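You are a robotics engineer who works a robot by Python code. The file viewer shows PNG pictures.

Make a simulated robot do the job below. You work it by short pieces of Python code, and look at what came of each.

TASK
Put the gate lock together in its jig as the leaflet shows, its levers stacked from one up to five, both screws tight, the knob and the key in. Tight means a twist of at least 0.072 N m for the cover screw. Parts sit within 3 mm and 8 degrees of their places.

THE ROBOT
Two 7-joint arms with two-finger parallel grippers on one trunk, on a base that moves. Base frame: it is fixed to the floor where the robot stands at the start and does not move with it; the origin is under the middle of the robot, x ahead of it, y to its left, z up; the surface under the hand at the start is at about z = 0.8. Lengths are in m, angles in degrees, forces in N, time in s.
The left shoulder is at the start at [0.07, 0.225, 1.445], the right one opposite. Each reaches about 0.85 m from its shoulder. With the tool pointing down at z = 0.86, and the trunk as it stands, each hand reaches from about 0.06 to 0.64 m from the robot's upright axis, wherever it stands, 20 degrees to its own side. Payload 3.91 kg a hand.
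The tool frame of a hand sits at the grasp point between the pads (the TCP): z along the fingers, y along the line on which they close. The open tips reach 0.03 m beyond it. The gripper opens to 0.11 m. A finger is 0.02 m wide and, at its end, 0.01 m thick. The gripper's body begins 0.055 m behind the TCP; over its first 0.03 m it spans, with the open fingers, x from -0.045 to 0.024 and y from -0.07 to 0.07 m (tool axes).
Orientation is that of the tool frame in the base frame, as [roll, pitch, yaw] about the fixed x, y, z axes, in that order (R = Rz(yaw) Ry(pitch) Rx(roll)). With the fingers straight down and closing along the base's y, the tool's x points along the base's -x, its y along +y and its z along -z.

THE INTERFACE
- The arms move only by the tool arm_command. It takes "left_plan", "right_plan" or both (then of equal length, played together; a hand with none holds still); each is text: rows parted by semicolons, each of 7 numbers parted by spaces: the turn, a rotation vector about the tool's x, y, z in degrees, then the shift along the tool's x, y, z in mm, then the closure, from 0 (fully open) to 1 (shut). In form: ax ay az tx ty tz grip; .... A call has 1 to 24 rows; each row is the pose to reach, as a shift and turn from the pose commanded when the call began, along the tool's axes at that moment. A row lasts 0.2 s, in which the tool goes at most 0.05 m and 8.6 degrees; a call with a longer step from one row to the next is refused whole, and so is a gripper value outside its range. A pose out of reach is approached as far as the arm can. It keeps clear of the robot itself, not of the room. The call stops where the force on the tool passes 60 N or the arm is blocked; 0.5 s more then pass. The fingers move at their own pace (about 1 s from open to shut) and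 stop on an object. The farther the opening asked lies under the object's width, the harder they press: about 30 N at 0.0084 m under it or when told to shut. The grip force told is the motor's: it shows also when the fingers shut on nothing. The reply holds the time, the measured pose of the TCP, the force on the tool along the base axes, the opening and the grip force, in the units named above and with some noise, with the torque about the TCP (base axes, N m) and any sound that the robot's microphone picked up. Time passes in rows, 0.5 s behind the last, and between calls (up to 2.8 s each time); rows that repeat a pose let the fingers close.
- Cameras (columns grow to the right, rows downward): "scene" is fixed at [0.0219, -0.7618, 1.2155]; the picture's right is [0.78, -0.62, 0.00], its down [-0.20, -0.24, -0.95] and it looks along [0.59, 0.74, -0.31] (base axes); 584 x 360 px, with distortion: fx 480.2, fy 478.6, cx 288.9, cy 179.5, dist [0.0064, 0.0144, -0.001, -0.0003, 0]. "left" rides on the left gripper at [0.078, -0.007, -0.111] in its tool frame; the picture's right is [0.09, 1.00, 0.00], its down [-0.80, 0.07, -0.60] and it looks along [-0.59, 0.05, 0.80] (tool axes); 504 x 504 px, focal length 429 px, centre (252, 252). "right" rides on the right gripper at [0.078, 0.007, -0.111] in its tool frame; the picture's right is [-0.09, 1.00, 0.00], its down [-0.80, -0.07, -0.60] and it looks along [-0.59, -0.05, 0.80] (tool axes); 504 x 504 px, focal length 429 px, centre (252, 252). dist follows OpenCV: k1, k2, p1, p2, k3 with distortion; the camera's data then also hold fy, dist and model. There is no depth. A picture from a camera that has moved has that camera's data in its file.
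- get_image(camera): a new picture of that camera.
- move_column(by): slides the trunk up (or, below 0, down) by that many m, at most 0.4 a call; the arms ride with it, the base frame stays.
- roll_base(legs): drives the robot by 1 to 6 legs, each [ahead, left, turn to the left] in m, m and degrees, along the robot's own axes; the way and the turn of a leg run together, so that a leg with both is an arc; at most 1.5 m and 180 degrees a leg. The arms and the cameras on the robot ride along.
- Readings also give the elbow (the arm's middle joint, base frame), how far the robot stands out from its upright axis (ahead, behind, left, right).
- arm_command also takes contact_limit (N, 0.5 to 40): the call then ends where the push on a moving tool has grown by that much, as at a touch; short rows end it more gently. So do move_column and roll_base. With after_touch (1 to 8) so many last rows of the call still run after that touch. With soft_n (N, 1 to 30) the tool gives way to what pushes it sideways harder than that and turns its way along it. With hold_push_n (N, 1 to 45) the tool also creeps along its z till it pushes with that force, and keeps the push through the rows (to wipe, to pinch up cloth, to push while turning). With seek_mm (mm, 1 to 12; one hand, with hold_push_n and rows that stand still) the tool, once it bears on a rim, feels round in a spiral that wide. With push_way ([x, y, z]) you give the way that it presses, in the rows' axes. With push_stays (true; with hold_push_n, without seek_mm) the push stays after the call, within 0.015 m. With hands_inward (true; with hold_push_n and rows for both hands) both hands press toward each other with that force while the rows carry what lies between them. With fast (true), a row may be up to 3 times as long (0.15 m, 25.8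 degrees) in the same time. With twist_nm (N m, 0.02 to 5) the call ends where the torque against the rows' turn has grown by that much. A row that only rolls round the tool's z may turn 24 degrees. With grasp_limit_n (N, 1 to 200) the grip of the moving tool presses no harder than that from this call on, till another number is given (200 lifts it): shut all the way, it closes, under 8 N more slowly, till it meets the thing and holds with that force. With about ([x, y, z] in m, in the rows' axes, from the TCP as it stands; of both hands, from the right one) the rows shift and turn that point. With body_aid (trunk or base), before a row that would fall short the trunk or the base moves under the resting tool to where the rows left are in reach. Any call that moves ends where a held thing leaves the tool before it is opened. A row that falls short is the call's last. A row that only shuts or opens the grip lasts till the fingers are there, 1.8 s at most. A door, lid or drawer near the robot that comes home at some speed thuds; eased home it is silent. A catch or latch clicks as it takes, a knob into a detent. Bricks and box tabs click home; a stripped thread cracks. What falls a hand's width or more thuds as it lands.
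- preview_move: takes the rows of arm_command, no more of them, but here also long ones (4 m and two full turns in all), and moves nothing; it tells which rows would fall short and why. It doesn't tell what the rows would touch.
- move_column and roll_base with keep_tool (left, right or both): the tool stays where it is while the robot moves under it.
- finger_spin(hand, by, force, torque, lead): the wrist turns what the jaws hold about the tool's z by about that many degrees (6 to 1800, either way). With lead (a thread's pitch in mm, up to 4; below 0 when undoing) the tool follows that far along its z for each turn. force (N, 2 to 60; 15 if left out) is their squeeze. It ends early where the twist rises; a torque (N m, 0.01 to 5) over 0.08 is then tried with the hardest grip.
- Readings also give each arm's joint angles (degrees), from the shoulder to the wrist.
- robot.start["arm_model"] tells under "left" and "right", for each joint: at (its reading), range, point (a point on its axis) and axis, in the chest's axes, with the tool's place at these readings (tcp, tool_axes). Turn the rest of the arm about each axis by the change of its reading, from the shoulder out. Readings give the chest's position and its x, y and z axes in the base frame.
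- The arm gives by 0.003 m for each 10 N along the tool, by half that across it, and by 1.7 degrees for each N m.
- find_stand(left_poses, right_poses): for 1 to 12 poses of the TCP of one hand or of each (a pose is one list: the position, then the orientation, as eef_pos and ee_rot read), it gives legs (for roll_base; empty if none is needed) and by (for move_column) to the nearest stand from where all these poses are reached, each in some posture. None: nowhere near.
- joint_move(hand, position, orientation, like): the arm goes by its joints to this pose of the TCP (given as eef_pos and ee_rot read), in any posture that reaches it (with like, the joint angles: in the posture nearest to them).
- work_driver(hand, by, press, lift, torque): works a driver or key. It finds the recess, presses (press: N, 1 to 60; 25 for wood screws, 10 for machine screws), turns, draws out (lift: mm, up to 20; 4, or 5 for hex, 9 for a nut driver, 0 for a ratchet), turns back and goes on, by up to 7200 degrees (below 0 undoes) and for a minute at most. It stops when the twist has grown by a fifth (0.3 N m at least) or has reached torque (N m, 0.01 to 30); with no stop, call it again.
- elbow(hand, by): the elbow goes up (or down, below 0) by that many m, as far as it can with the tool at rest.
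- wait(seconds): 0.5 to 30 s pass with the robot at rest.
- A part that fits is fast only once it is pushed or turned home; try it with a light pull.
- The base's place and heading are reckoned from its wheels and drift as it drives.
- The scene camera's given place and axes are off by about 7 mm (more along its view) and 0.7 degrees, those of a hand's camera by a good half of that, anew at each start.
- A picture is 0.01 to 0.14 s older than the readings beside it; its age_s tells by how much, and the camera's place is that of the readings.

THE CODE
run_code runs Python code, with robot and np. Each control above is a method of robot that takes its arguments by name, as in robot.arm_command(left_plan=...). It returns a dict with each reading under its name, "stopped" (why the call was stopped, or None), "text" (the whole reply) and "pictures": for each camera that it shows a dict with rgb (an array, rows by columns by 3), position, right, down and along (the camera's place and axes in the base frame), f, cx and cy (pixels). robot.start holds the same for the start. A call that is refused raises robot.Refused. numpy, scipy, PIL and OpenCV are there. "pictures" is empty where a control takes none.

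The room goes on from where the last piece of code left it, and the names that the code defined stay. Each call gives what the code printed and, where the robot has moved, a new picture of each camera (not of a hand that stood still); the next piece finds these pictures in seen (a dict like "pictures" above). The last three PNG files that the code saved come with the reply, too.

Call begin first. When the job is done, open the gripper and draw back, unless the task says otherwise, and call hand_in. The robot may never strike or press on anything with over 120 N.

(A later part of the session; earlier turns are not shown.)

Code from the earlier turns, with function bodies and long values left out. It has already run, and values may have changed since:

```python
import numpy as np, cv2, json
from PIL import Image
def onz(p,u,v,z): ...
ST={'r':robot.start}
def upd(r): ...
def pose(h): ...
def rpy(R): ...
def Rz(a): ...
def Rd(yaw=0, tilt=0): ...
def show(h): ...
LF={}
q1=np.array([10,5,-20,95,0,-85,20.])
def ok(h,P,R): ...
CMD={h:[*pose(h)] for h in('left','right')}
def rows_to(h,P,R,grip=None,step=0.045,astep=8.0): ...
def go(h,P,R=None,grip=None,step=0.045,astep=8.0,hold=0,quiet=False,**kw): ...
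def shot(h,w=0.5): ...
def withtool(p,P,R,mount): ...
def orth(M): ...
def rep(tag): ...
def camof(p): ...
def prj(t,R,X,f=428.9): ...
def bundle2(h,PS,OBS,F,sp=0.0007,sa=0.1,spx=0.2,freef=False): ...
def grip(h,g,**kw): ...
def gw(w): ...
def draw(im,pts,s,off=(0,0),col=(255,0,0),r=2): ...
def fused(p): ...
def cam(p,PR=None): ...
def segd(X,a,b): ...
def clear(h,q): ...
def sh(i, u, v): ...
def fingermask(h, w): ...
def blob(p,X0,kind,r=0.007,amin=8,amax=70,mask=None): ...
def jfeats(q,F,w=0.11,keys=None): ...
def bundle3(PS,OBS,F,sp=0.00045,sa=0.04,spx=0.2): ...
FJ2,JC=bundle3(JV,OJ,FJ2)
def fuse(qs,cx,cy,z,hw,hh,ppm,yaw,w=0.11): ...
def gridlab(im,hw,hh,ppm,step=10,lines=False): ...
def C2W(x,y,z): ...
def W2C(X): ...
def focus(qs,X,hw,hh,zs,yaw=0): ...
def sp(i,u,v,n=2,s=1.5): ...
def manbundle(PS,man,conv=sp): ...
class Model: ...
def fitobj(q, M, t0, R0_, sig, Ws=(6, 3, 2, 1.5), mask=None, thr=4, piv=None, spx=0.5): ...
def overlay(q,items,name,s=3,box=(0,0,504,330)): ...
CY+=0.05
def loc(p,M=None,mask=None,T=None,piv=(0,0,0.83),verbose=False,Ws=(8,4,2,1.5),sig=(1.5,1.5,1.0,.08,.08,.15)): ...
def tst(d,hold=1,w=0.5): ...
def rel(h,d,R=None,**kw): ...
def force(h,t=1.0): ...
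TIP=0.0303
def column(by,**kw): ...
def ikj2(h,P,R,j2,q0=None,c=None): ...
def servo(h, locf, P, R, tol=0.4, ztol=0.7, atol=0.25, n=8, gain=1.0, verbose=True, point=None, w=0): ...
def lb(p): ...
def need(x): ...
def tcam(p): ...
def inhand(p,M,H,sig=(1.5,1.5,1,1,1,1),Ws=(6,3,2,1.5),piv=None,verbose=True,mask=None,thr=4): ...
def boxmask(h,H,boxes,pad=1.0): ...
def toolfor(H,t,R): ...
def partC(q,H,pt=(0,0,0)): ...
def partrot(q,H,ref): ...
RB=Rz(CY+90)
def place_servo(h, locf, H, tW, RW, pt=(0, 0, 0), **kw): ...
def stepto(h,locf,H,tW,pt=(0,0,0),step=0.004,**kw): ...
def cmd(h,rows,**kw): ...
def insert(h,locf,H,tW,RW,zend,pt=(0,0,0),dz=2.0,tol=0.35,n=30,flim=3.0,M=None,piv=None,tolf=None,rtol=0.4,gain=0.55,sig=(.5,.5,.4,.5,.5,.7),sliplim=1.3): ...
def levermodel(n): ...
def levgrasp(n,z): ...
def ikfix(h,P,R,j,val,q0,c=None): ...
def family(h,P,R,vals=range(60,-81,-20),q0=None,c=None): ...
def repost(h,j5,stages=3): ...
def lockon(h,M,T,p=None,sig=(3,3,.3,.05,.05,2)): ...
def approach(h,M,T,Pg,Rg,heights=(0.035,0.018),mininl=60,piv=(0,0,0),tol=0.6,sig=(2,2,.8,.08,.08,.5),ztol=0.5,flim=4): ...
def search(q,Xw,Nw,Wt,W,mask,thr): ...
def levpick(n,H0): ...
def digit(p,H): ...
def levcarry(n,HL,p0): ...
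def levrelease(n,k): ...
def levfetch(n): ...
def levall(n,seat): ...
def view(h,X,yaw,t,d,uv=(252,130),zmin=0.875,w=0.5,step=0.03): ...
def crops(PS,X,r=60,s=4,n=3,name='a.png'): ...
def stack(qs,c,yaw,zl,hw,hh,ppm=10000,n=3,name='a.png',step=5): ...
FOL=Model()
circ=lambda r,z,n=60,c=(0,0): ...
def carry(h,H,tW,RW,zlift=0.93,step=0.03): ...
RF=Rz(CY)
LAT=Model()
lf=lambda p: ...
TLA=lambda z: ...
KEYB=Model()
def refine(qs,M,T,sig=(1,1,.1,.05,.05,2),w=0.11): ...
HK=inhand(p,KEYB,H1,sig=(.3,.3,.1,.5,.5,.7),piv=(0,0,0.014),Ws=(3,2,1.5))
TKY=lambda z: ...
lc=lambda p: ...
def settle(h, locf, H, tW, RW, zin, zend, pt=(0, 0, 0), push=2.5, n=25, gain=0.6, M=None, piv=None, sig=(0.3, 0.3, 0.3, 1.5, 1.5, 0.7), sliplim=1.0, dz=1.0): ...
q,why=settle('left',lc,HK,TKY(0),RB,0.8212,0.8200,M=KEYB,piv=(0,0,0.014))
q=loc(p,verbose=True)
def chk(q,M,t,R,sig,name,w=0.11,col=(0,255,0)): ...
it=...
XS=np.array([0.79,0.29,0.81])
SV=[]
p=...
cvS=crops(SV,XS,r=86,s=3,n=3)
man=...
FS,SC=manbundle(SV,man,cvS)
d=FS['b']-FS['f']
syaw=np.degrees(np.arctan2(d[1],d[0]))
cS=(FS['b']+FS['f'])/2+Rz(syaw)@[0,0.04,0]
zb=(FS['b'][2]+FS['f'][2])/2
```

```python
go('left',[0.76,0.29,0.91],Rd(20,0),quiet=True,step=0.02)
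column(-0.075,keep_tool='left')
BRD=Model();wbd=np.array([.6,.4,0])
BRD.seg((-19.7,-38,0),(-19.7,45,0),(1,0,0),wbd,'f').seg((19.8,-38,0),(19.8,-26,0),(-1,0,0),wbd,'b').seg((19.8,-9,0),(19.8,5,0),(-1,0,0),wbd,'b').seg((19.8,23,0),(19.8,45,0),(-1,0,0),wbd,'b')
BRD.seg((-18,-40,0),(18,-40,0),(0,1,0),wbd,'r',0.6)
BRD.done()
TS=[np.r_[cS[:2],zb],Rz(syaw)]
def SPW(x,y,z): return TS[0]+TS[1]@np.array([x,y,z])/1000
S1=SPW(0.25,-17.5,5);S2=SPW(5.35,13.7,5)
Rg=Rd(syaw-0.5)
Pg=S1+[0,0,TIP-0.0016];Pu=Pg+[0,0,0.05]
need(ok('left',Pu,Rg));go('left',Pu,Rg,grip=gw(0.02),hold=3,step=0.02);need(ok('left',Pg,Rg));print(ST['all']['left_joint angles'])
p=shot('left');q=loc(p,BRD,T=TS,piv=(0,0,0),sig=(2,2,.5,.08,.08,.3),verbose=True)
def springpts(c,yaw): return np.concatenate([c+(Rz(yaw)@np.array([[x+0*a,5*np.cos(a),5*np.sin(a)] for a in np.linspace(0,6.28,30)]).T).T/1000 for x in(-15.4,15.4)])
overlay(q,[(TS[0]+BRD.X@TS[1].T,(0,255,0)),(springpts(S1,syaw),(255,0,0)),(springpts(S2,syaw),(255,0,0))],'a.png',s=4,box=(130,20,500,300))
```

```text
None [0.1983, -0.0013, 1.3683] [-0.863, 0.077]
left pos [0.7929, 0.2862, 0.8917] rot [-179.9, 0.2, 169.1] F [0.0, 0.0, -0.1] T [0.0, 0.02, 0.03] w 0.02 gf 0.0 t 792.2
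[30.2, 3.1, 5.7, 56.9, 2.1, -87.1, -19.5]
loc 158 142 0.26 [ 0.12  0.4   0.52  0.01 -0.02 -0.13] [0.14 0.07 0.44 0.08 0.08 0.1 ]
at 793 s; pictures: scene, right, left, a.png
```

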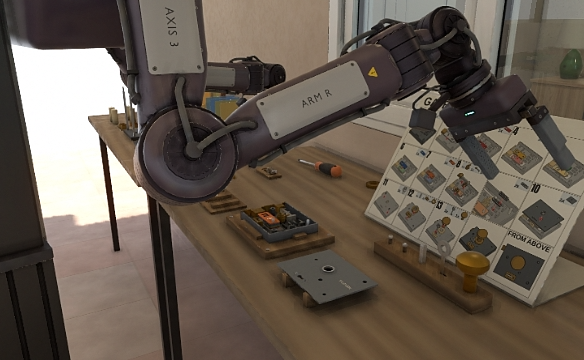

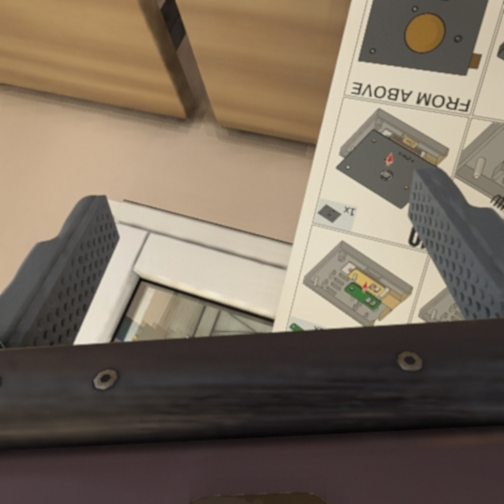

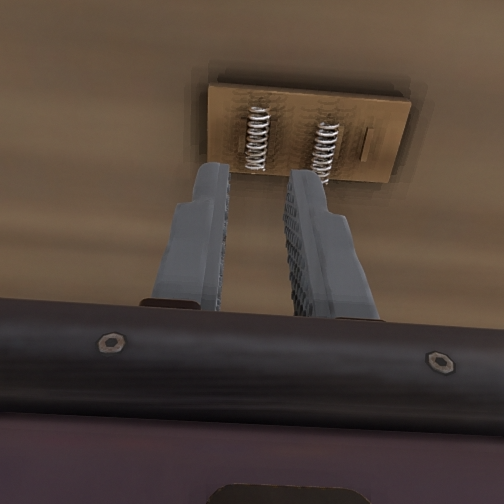

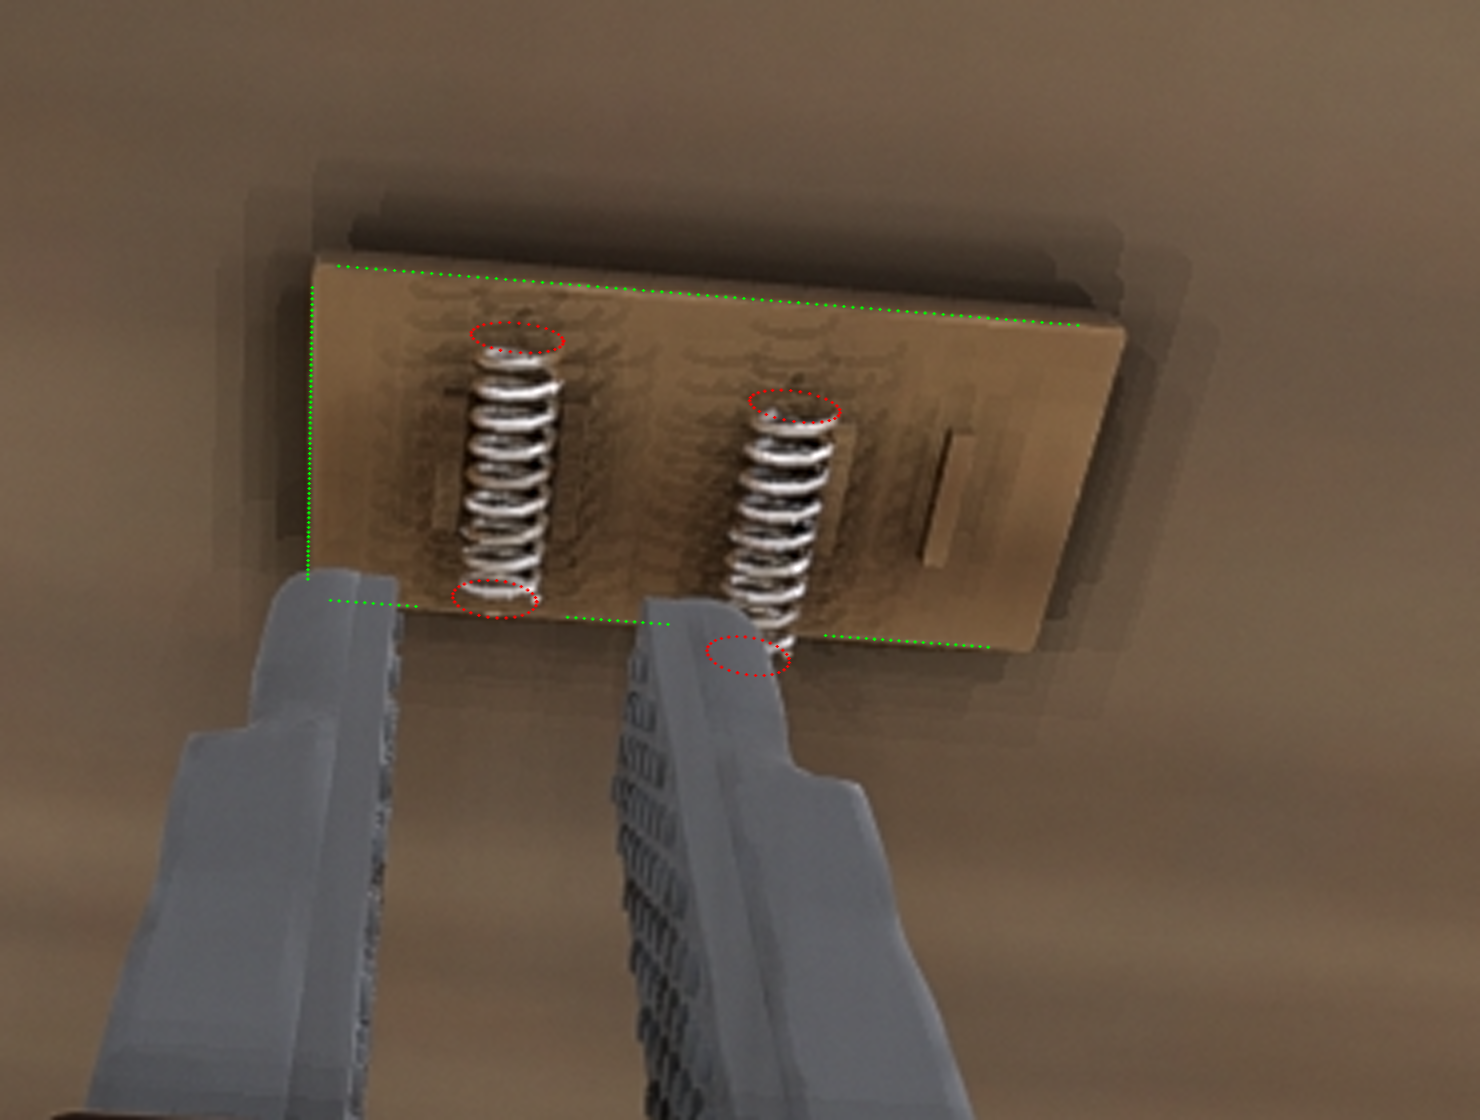

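```python
yl=[(TS[1].T@(onz(q,130+(u+.5)/4-.5,20+(v+.5)/4-.5,zb)-TS[0]))*1000 for u,v in((1126,329),(1033,651))];print(yl)
YL=np.mean([a[1] for a in yl])
BRD=Model()
BRD.seg((-19.7,-38,0),(-19.7,48,0),(1,0,0),wbd,'f').seg((19.8,-38,0),(19.8,-26,0),(-1,0,0),wbd,'b').seg((19.8,-9,0),(19.8,5,0),(-1,0,0),wbd,'b').seg((19.8,23,0),(19.8,48,0),(-1,0,0),wbd,'b')
BRD.seg((-18,-40,0),(18,-40,0),(0,1,0),wbd,'r',0.6).seg((-18,YL,0),(18,YL,0),(0,-1,0),wbd,'l',0.6);BRD.done()
Pg=SPW(4.0,-17.55,5)+[0,0,TIP-0.0016]
q,H0=approach('left',BRD,TS,Pg,Rg,piv=(0,0,0),tol=0.6,ztol=0.4,mininl=70,sig=(2,2,.6,.08,.08,.3));print(q['P']-Pg,ST['all']['left_eef_pos'],Pg,force('left'))
HS=[q['R'].T@(S1-q['P']),q['R'].T@TS[1]];print(HS[0])
overlay(q,[(TS[0]+BRD.X@TS[1].T,(0,255,0)),(springpts(S1,syaw),(255,0,0))],'a.png',s=4,box=(130,80,500,300));qS0=q
```

```text
[array([-19.6629,  49.6837,   0.    ]), array([19.9592, 49.9618,  0.    ])]
  approach [ -1.26   0.18 -15.89]
  servo [ 1.12  1.06 -0.74] [ 0.13  0.15 -0.02] 167 0.14
  servo [ 0.18 -0.35 -0.85] [ 0.12  0.18 -0.08] 176 0.14
  servo [-1.11 -0.03  0.04] [ 0.16  0.14 -0.01] 173 0.12
  servo [ 0.53 -0.35  0.16] [ 0.16  0.19 -0.01] 164 0.11
  servo [-0.46  0.23  0.15] [ 0.12  0.15 -0.06] 173 0.13
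[ 0.0005 -0.0002 -0.0002] [0.7962, 0.2838, 0.8408] [0.7968 0.2849 0.8409] [-0.8  0.1 -0.2]
[0.0043 0.0002 0.0285]
at 800 s; pictures: scene, left, a.png
```

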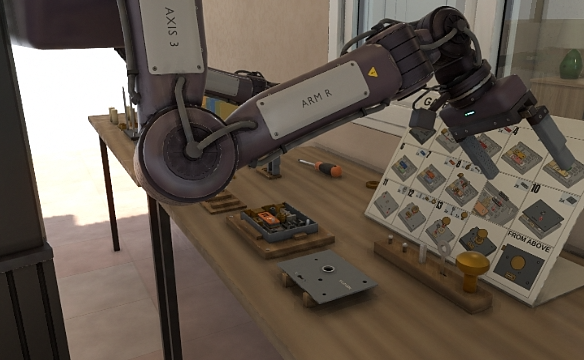

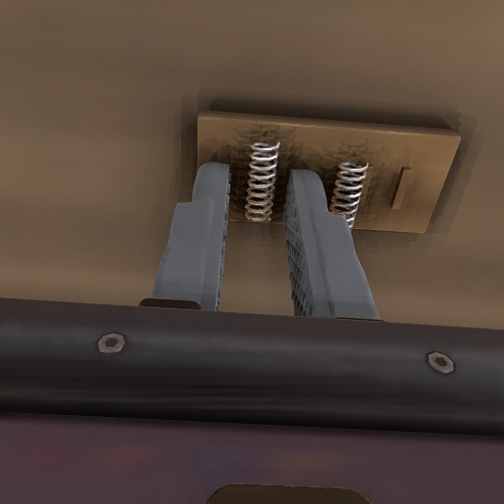

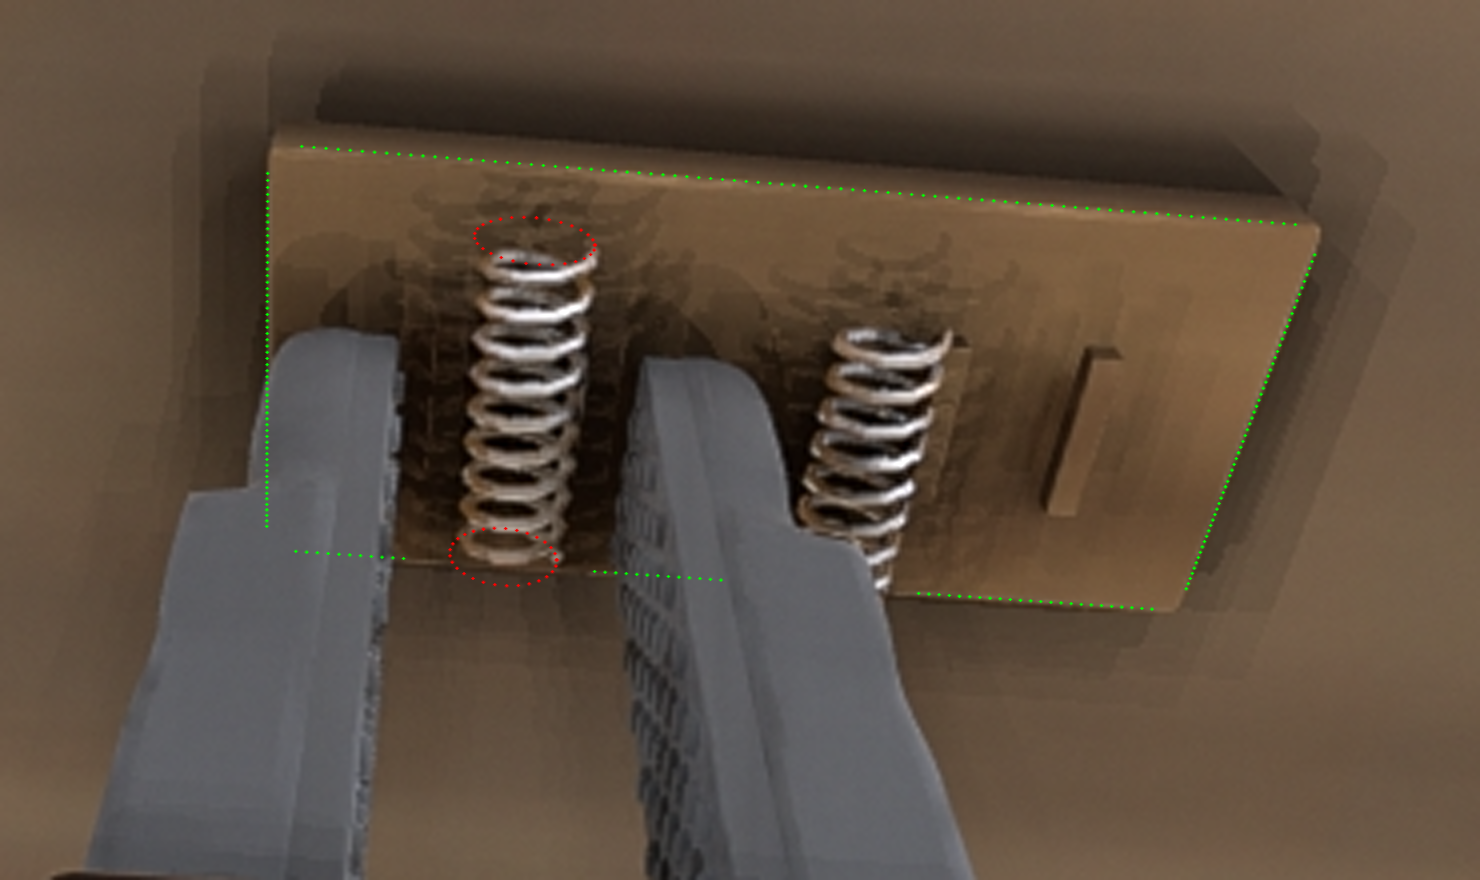

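```python
grip('left',gw(0.014));grip('left',1.0,grasp_limit_n=15);upd(robot.wait(seconds=0.7));show('left');need(0.007<ST['all']['left_grip_width']<0.0115)
p1=shot('left');q1=loc(p1,BRD,T=TS,piv=(0,0,0),sig=(2,2,.6,.08,.08,.3),verbose=True)
HS=[q1['R'].T@(S1-q1['P'])*[1,0,1],np.diag([-1,1,-1.])];print(HS[0])
rel('left',(0,0,15),step=0.004,hold=2);show('left')
p2=shot('left')
def springT(H): return np.concatenate([H[0]+np.array([[x,5*np.cos(a),5*np.sin(a)] for a in np.linspace(0,6.28,30)])/1000 for x in(-15.4,15.4)])
Image.fromarray(np.hstack([overlay(tcam(p_),[(springT(HS),(255,0,0))],None,s=7,box=(210,115,320,245)) for p_ in(p1,p2)])).save('a.png')
```

```text
left pos [0.7961, 0.2843, 0.8405] rot [179.5, 0.0, 169.3] F [-0.7, 1.9, 1.1] T [0.07, 0.01, 0.07] w 0.0168 gf 15.2 t 802.7
Traceback (most recent call last):
  File "code96", line 2, in <module>
    grip('left',gw(0.014));grip('left',1.0,grasp_limit_n=15);upd(robot.wait(seconds=0.7));show('left');need(0.007<ST['all']['left_grip_width']<0.0115)
                                                                                                       ~~~~^^^^^^^^^^^^^^^^^^^^^^^^^^^^^^^^^^^^^^^^^^^
  File "code49", line 6, in need
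    if not x: raise RuntimeError('abort')
              ^^^^^^^^^^^^^^^^^^^^^^^^^^^
RuntimeError: abort
at 803 s; pictures: scene, left
```

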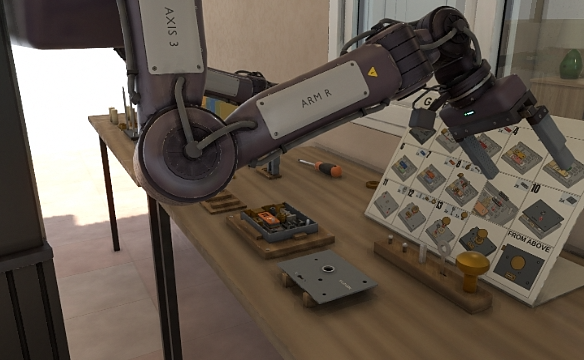

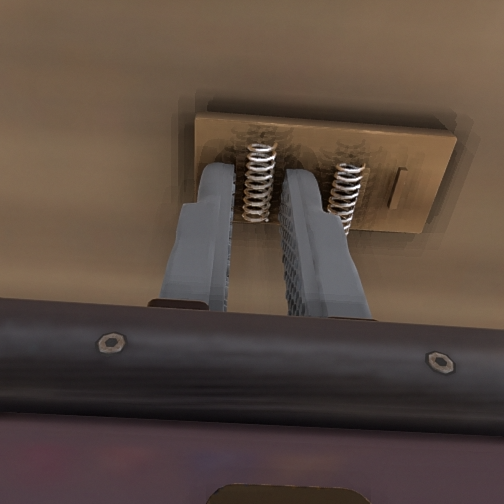

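```python
grip('left',gw(0.021))
zs=np.arange(0.806,0.815,0.00025)
print(focus(SC+[qS0],SPW(0,32,0),0.004,0.011,zs,syaw))
stack(SC+[qS0],SPW(0,31,0),syaw,[0.8095,0.8102,0.8109,0.8116],0.008,0.012,25000,n=4,step=2)
```

```text
(np.float64(0.8104999999999996), array([0.52, 0.56, 0.59, 0.64, 0.69, 0.74, 0.78, 0.78, 0.74, 0.68, 0.65, 0.66, 0.68, 0.71, 0.76, 0.82, 0.9 , 0.97, 1.  , 0.95, 0.84, 0.71, 0.6 , 0.51, 0.44,
       0.38, 0.35, 0.33, 0.32, 0.32, 0.31, 0.3 , 0.3 , 0.31, 0.32, 0.33]))
at 804 s; pictures: scene, left, a.png
```

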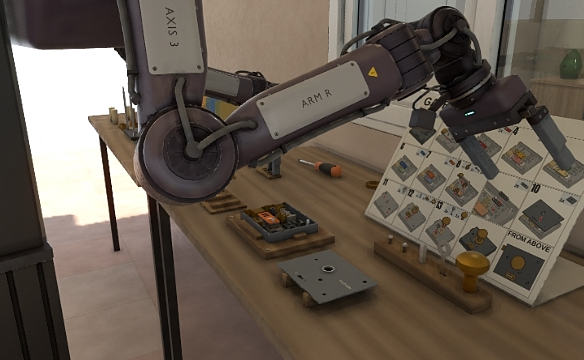

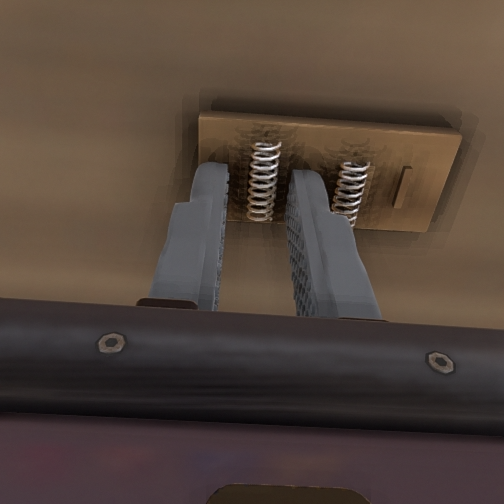

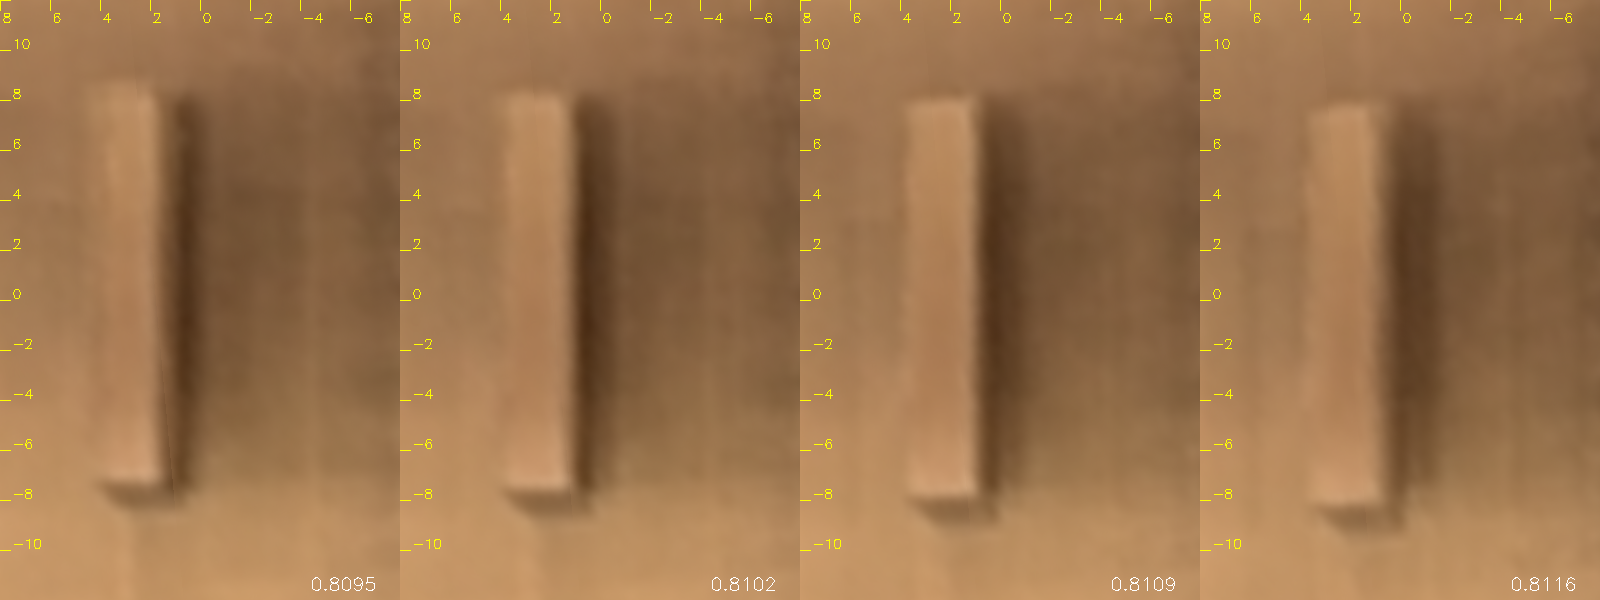

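```python
import inspect
lb=lambda p,v=False: loc(p,BRD,T=TS,piv=(0,0,0),sig=(2,2,.6,.08,.08,.3),verbose=v)
p=shot('left',0);q=lb(p,True);print(q['P'],rpy(q['R']),CMD['left'][0]);show('left')
print(q['R'].T@(S1-q['P'])*1000)
overlay(q,[(springpts(S1,syaw),(0,255,0)),(springpts(S2,syaw),(255,0,0))],'a.png',s=3)
```

```text
loc 183 174 0.13 [ 0.19 -1.01  0.53  0.01 -0.02 -0.26] [0.06 0.06 0.13 0.08 0.08 0.08]
[0.7975 0.2838 0.8404] [179.7891  -0.0785 169.2743] [0.7965 0.2849 0.8418]
left pos [0.797, 0.2821, 0.8415] rot [179.8, -0.1, 169.1] F [0.0, 0.2, -0.2] T [0.0, 0.02, 0.05] w 0.0212 gf 0.2 t 804.4
[ 4.5969  0.8498 28.1526]
at 804 s; pictures: a.png
```

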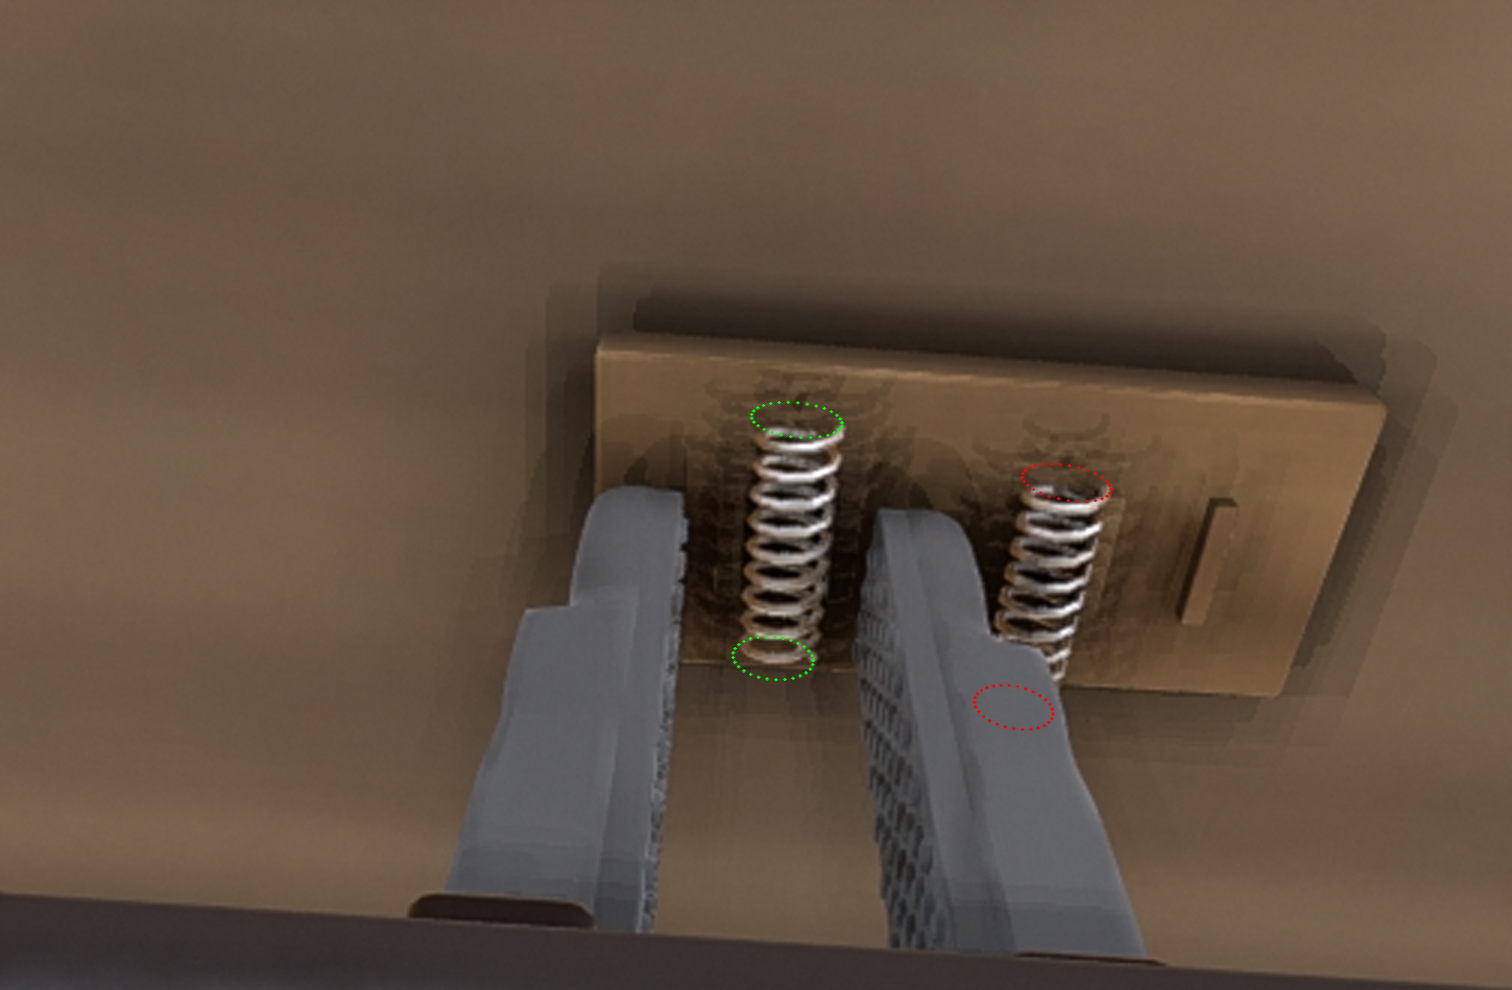

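```python
h='left'
r=rel(h,(0,0,3.0),step=0.002,hold=2)
q=lb(shot(h,0),True);print(q['P'],q['R'].T@(S1-q['P'])*1000)
need(q['P'][2]>0.8420)
r=grip(h,gw(0.0135));show(h)
Pg1=S1-Rg@np.array([0.004,0,0]);Pg1[2]=0.8432
q,okk=servo(h,lb,Pg1,Rg,tol=0.5,ztol=1.0,atol=0.5,gain=0.7,n=4)
print(q['P'],q['R'].T@(S1-q['P'])*1000)
for i in range(8):
    r=rel(h,(0,0,-0.5),step=0.0005,hold=3,contact_limit=2)
    q=lb(shot(h,0));F_=np.array(ST['all'].get(h+'_mean force',ST['all'][h+'_wrist_force']))
    print(np.round(q['P'],4),np.round(q['R'].T@(S1-q['P'])*1000,2),F_)
    if r['stopped'] or F_[2]>0.6 or q['P'][2]<0.8417: break
overlay(q,[(springpts(S1,syaw),(0,255,0))],'a.png',s=3)
```

```text
loc 185 172 0.16 [ 0.13 -0.29  0.45  0.01 -0.02 -0.22] [0.07 0.06 0.14 0.08 0.08 0.08]
[0.7961 0.284  0.8449] [ 3.251   0.8661 32.6425]
left pos [0.7961, 0.2832, 0.846] rot [179.8, -0.1, 169.1] F [0.6, 0.0, 0.3] T [0.01, -0.02, 0.0] w 0.0132 gf 0.1 t 806.1
  servo [ 0.74  0.61 -1.64] [-0.28  0.    0.07] 192 0.15
  servo [ 0.4   0.53 -0.1 ] [-0.22 -0.18  0.06] 195 0.24
  servo [-0.48  0.32  0.25] [-0.23 -0.07  0.11] 194 0.16
  servo [-0.83 -0.21  0.36] [-0.26 -0.06  0.11] 197 0.2
  servo [ 0.55 -0.5   0.45] [-0.29 -0.12  0.06] 194 0.15
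[0.7965 0.2854 0.8427] [ 3.269  -0.5337 30.5319]
[0.7967 0.2854 0.8428] [ 3.51 -0.52 30.56] [-0.02  0.42 -0.24]
[0.7967 0.2854 0.8428] [ 3.48 -0.52 30.55] [ 0.14 -0.29 -0.03]
[0.7967 0.2854 0.8428] [ 3.48 -0.53 30.55] [-0.08  0.12 -0.06]
[0.7967 0.2854 0.8427] [ 3.47 -0.52 30.52] [-0.14 -0.1   0.16]
[0.7962 0.285  0.8416] [ 3.07 -0.02 29.38] [ 0.54  0.09 -0.48]
at 814 s; pictures: scene, left, a.png
```

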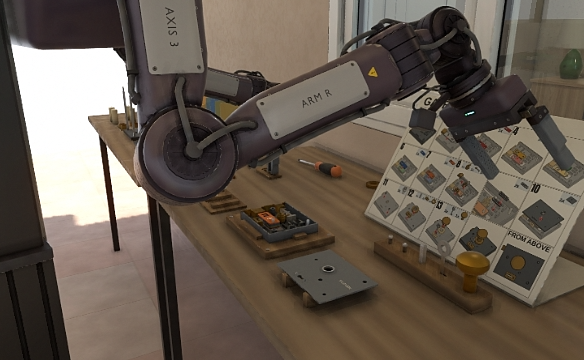

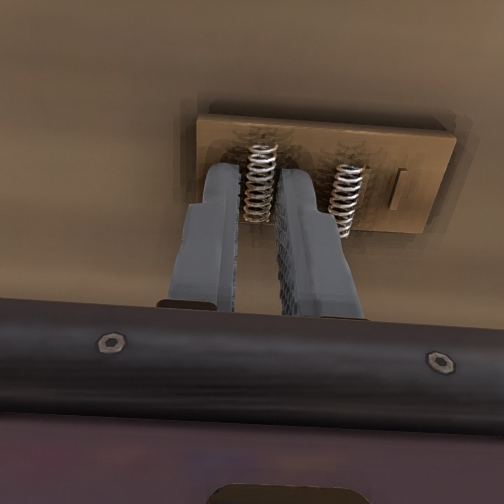

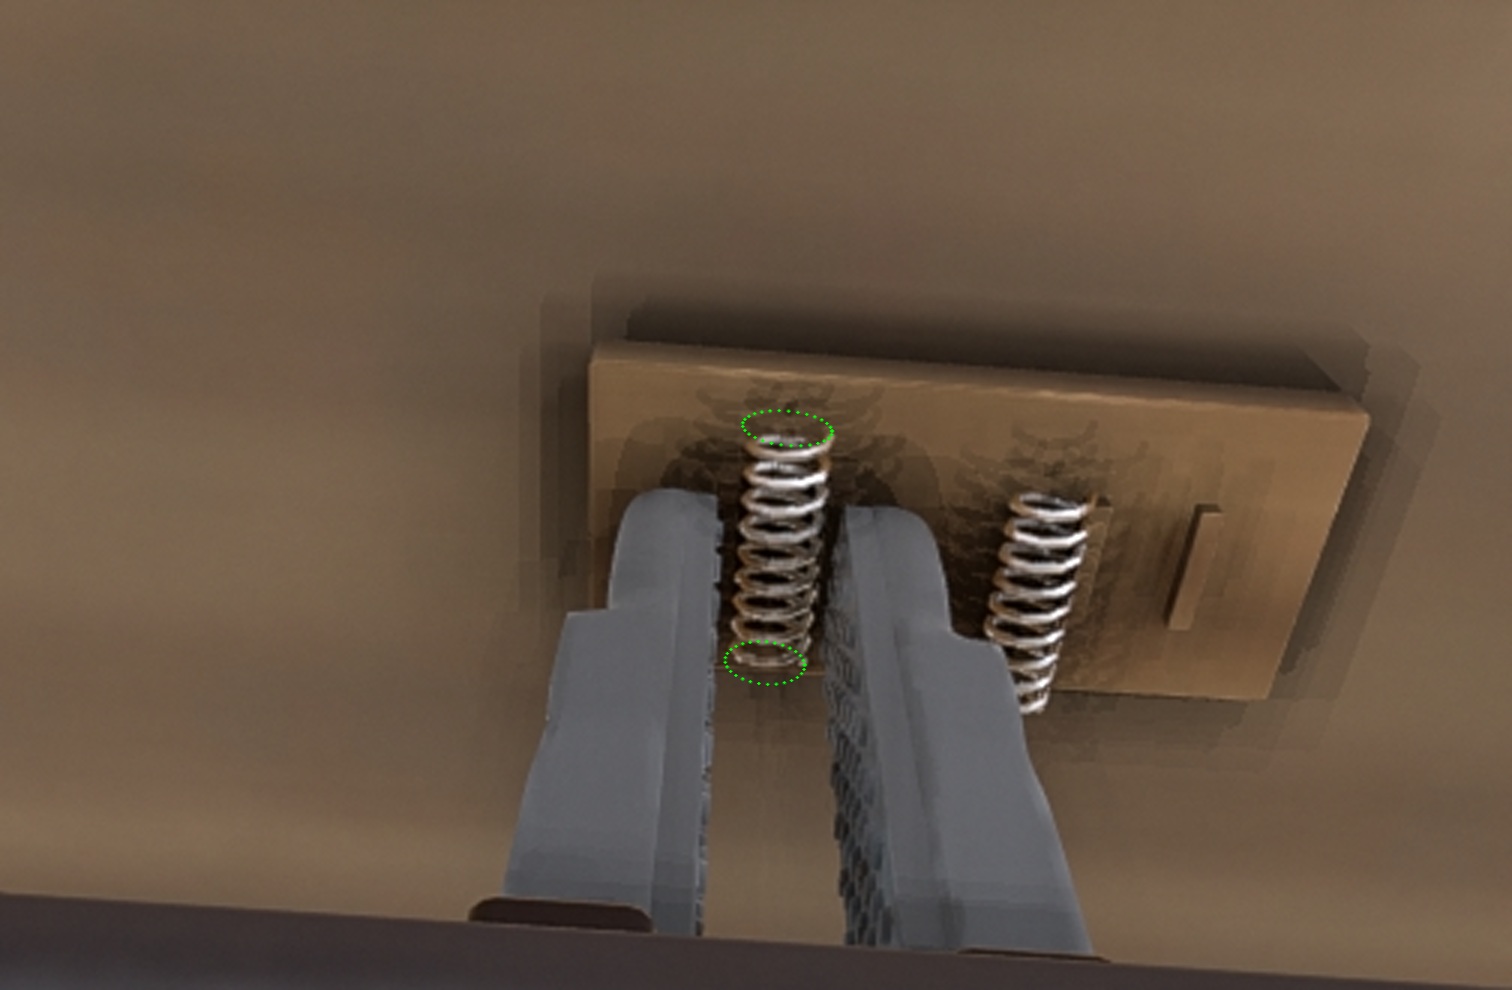

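```python
for i in range(6):
    r=rel(h,(0,0,-0.3),step=0.0003,hold=3,contact_limit=2)
    q=lb(shot(h,0));F_=np.array(ST['all'].get(h+'_mean force',ST['all'][h+'_wrist_force']))
    print(np.round(q['P'],4),np.round(q['R'].T@(S1-q['P'])*1000,2),F_)
    if r['stopped'] or F_[2]>0.5 or q['P'][2]<0.8412: break
r=grip(h,1.0,grasp_limit_n=12);show(h)
p=shot(h,0.5);q=lb(p,True);show(h);print(np.round(q['P'],4),np.round(q['R'].T@(S1-q['P'])*1000,2))
overlay(q,[(springpts(S1,syaw),(0,255,0))],'a.png',s=3)
```

```text
[0.7971 0.2847 0.8416] [ 4.04  0.04 29.38] [0.15 0.05 0.2 ]
[0.7972 0.2849 0.8409] [ 4.13 -0.19 28.73] [-0.73 -0.53  1.16]
left pos [0.7961, 0.284, 0.8407] rot [179.8, -0.1, 169.0] F [0.5, -0.1, 0.5] T [0.01, 0.03, -0.01] w 0.009 gf 10.0 t 817.0
loc 202 189 0.19 [-0.19 -0.57 -0.75 -0.   -0.03 -0.24] [0.06 0.05 0.12 0.08 0.08 0.08]
left pos [0.7962, 0.2841, 0.8407] rot [179.8, -0.1, 169.0] F [0.6, -0.4, 0.3] T [0.01, 0.02, 0.0] w 0.009 gf 9.8 t 817.5
[0.797  0.2851 0.841 ] [ 3.81 -0.2  28.83]
at 818 s; pictures: scene, left, a.png
```

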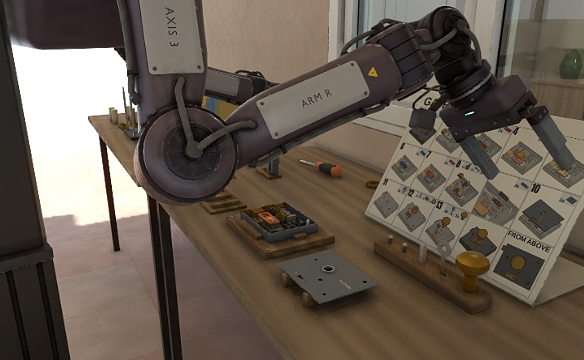

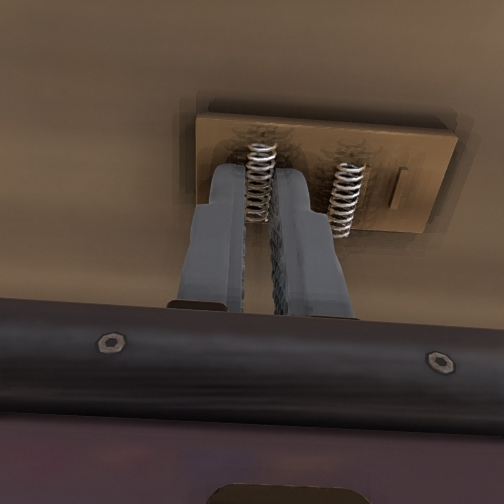

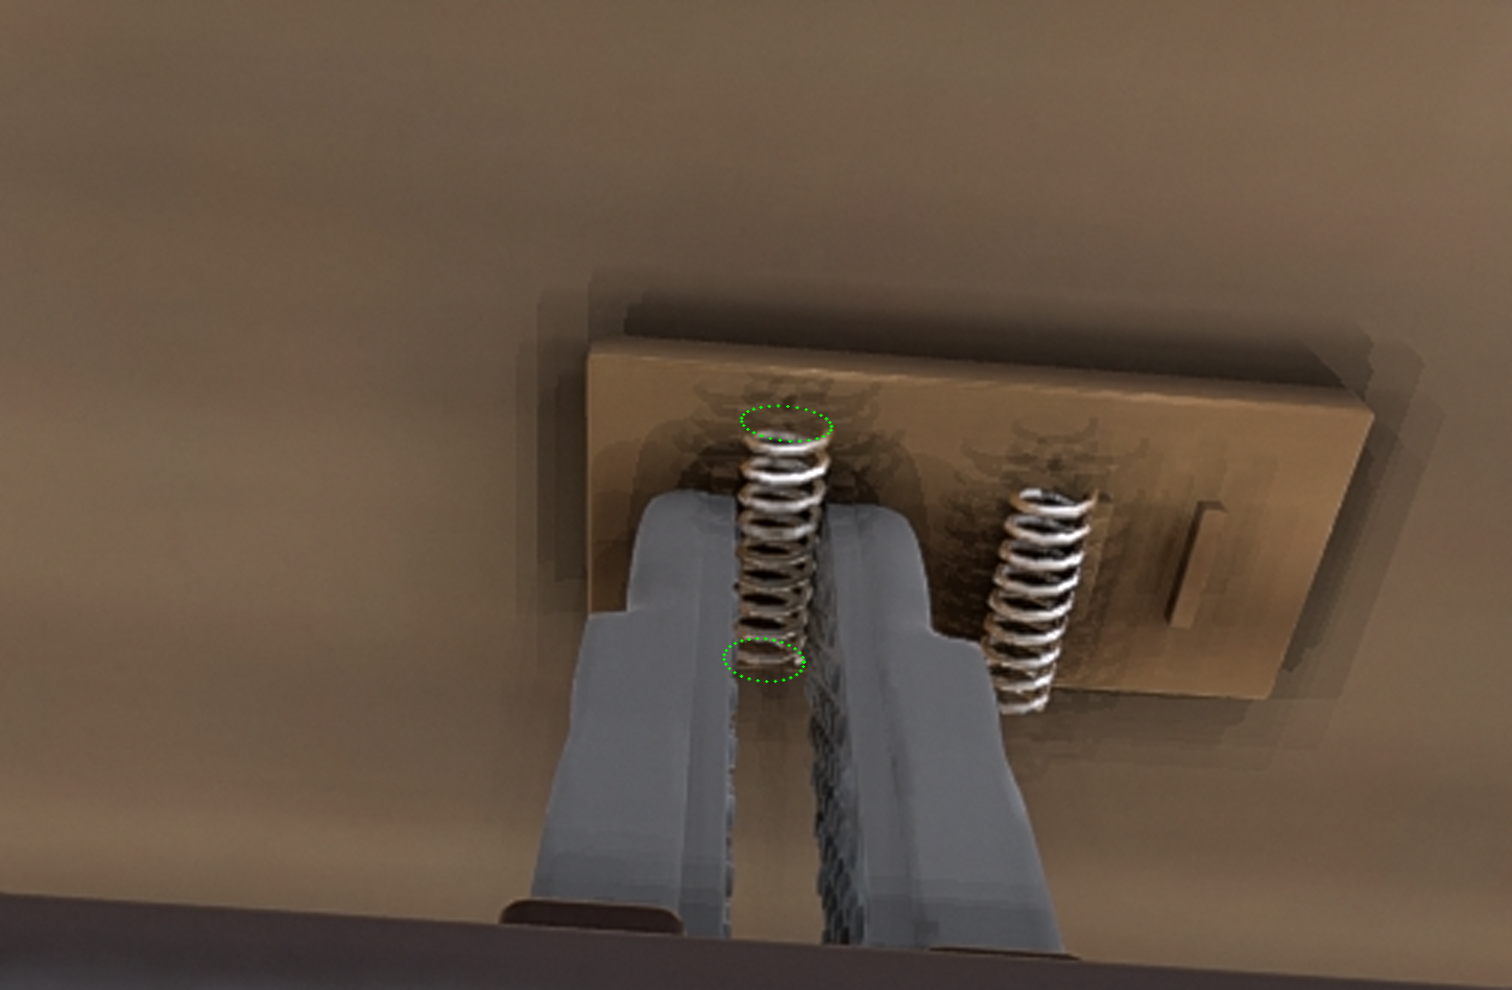

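```python
HS=[q['R'].T@(S1-q['P'])*[1,0,1],np.diag([-1,1,-1.])];pg=p
r=rel(h,(0,0,8),step=0.002,hold=2);p1=shot(h,0);show(h)
r=rel(h,(0,0,40),step=0.008,hold=2);p2=shot(h,0.5);show(h)
def sptool(H): return H[0]+springpts(np.zeros(3),0)@H[1].T
ims=[overlay(tcam(pp),[(sptool(HS),(0,255,0))],None,s=5,box=(200,110,330,250)) for pp in(pg,p1,p2)]
Image.fromarray(np.hstack(ims)).save('a.png')
```

```text
left pos [0.7968, 0.2849, 0.847] rot [179.8, -0.1, 169.0] F [-0.5, 0.4, 0.5] T [-0.01, -0.04, 0.02] w 0.009 gf 10.7 t 819.0
left pos [0.797, 0.2842, 0.8881] rot [179.8, -0.1, 169.0] F [0.6, 0.3, 0.6] T [-0.01, 0.02, 0.03] w 0.009 gf 10.3 t 821.2
at 821 s; pictures: scene, left, a.png
```

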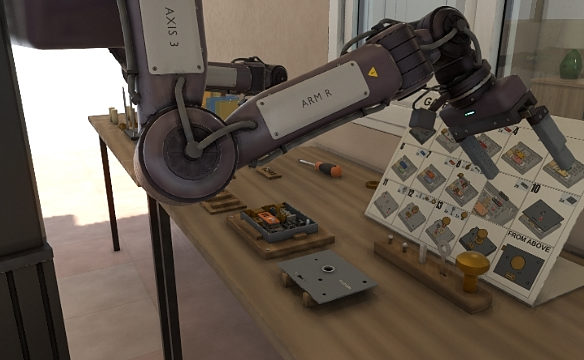

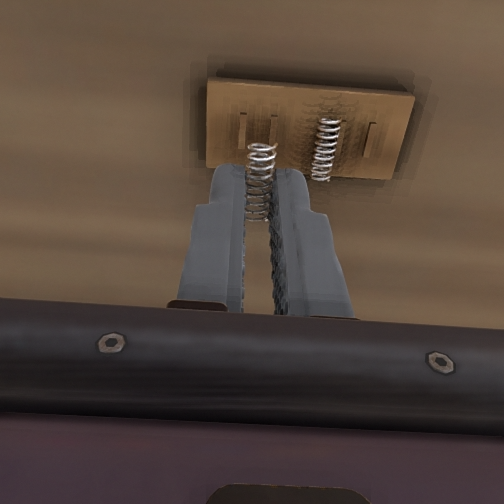

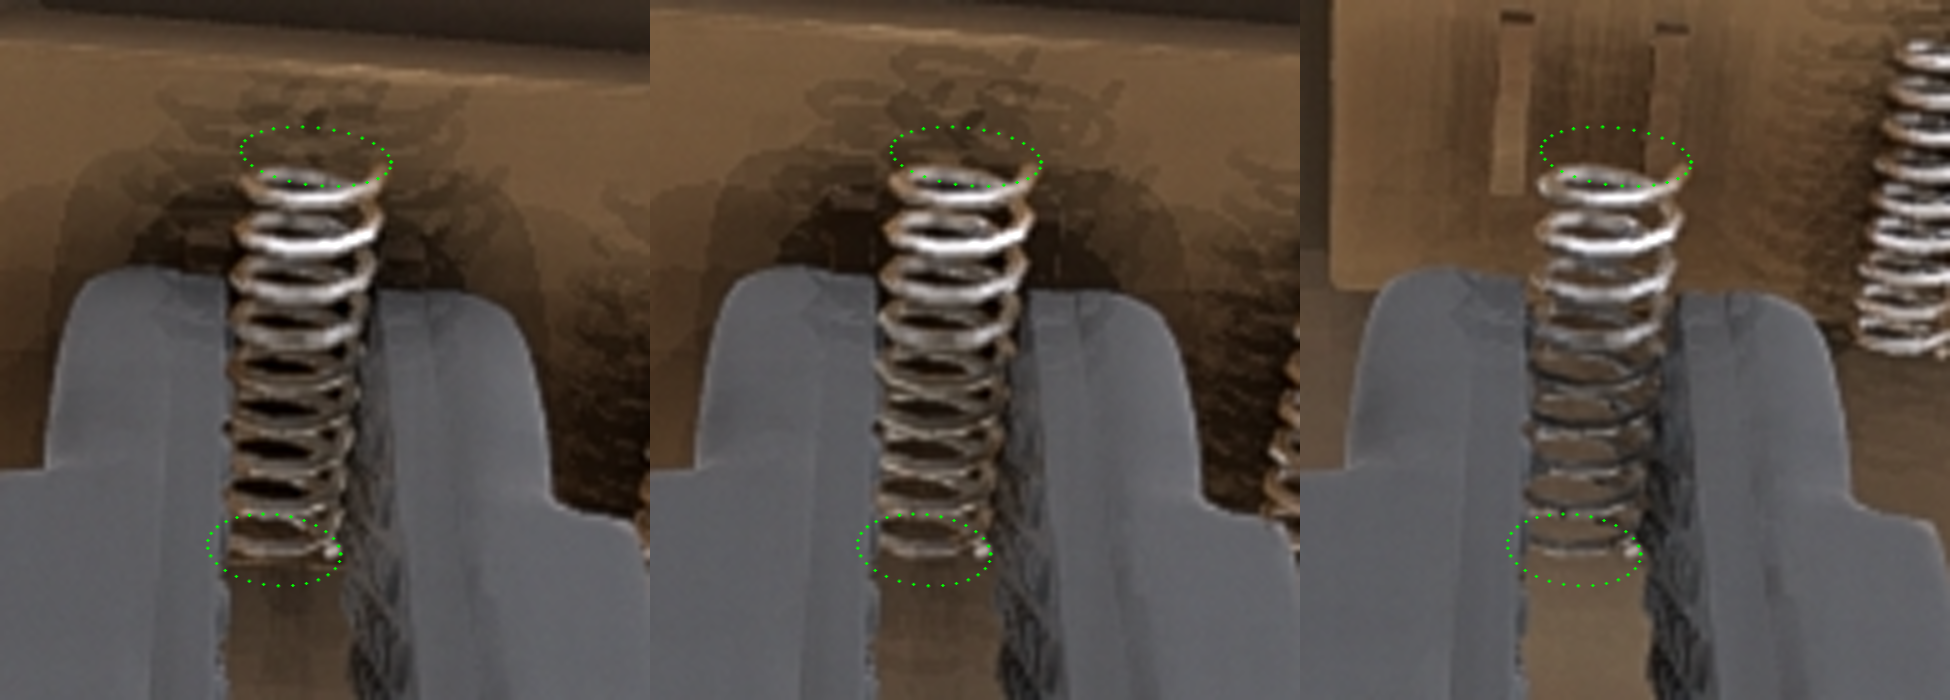

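```python
print(type(LF), len(LF)); 
try:
    print([ (k,type(v)) for k,v in LF.items()])
except Exception as e: print([type(x) for x in LF][:5])
import os;print(sorted(os.listdir('.')))
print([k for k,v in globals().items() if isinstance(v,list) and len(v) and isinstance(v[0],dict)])
column(0.075)
print(ST['all']['left_joint angles'],pose('left')[0],ST['all']['left_grip_width'])
Rp=Rd(CY-90);P=C2W(10.3,-26.5,0.92);print(ok(h,P,Rp))
```

```text
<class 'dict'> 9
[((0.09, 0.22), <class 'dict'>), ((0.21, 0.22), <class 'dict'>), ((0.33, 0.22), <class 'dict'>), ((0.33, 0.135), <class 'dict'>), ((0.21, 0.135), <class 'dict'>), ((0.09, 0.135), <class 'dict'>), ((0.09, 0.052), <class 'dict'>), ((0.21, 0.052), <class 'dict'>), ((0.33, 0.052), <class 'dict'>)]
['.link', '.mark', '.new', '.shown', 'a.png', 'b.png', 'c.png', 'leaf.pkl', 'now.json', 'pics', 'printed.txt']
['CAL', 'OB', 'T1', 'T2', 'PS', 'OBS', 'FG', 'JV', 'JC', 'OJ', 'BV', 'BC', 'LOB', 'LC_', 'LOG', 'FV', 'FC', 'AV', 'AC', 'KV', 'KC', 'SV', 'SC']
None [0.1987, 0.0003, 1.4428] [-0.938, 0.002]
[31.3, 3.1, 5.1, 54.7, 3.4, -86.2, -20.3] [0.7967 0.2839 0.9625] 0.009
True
at 823 s; pictures: scene, right, left
```

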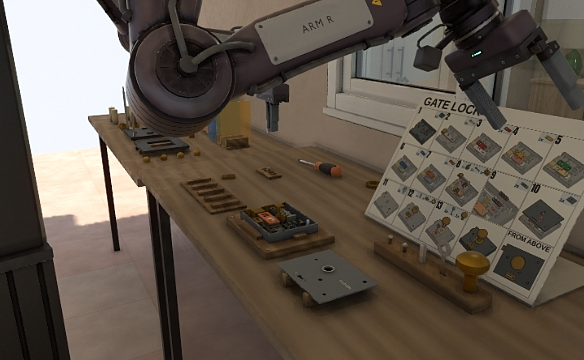

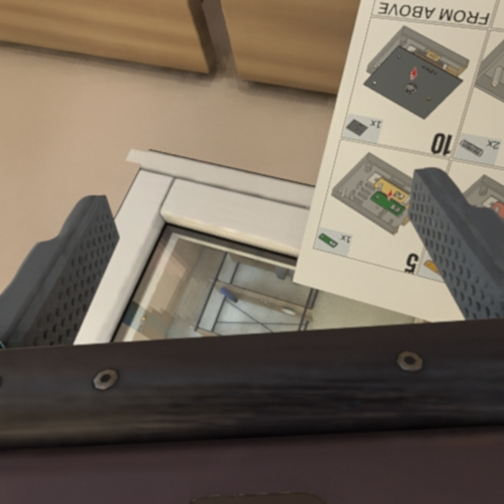

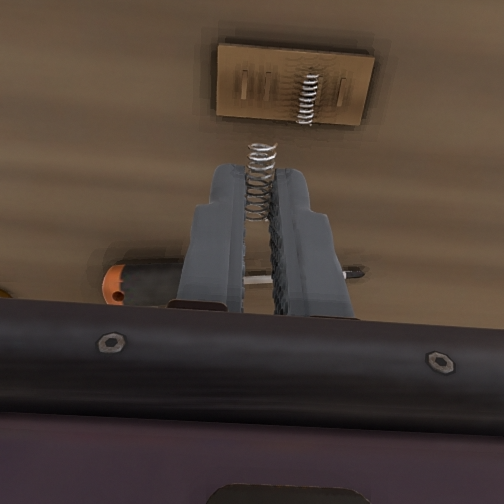

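```python
ks=list(LF)
def rot(p): return np.ascontiguousarray(p['rgb'][:330][::-1,::-1])
im=np.vstack([np.hstack([rot(LF[k]) for k in [(0.09,0.135),(0.21,0.135),(0.33,0.135)]]),np.hstack([rot(LF[k]) for k in [(0.09,0.052),(0.21,0.052),(0.33,0.052)]])])
Image.fromarray(cv2.resize(im,None,fx=1.3,fy=1.3,interpolation=cv2.INTER_CUBIC)).save('a.png')
```

```text
at 823 s; pictures: a.png
```

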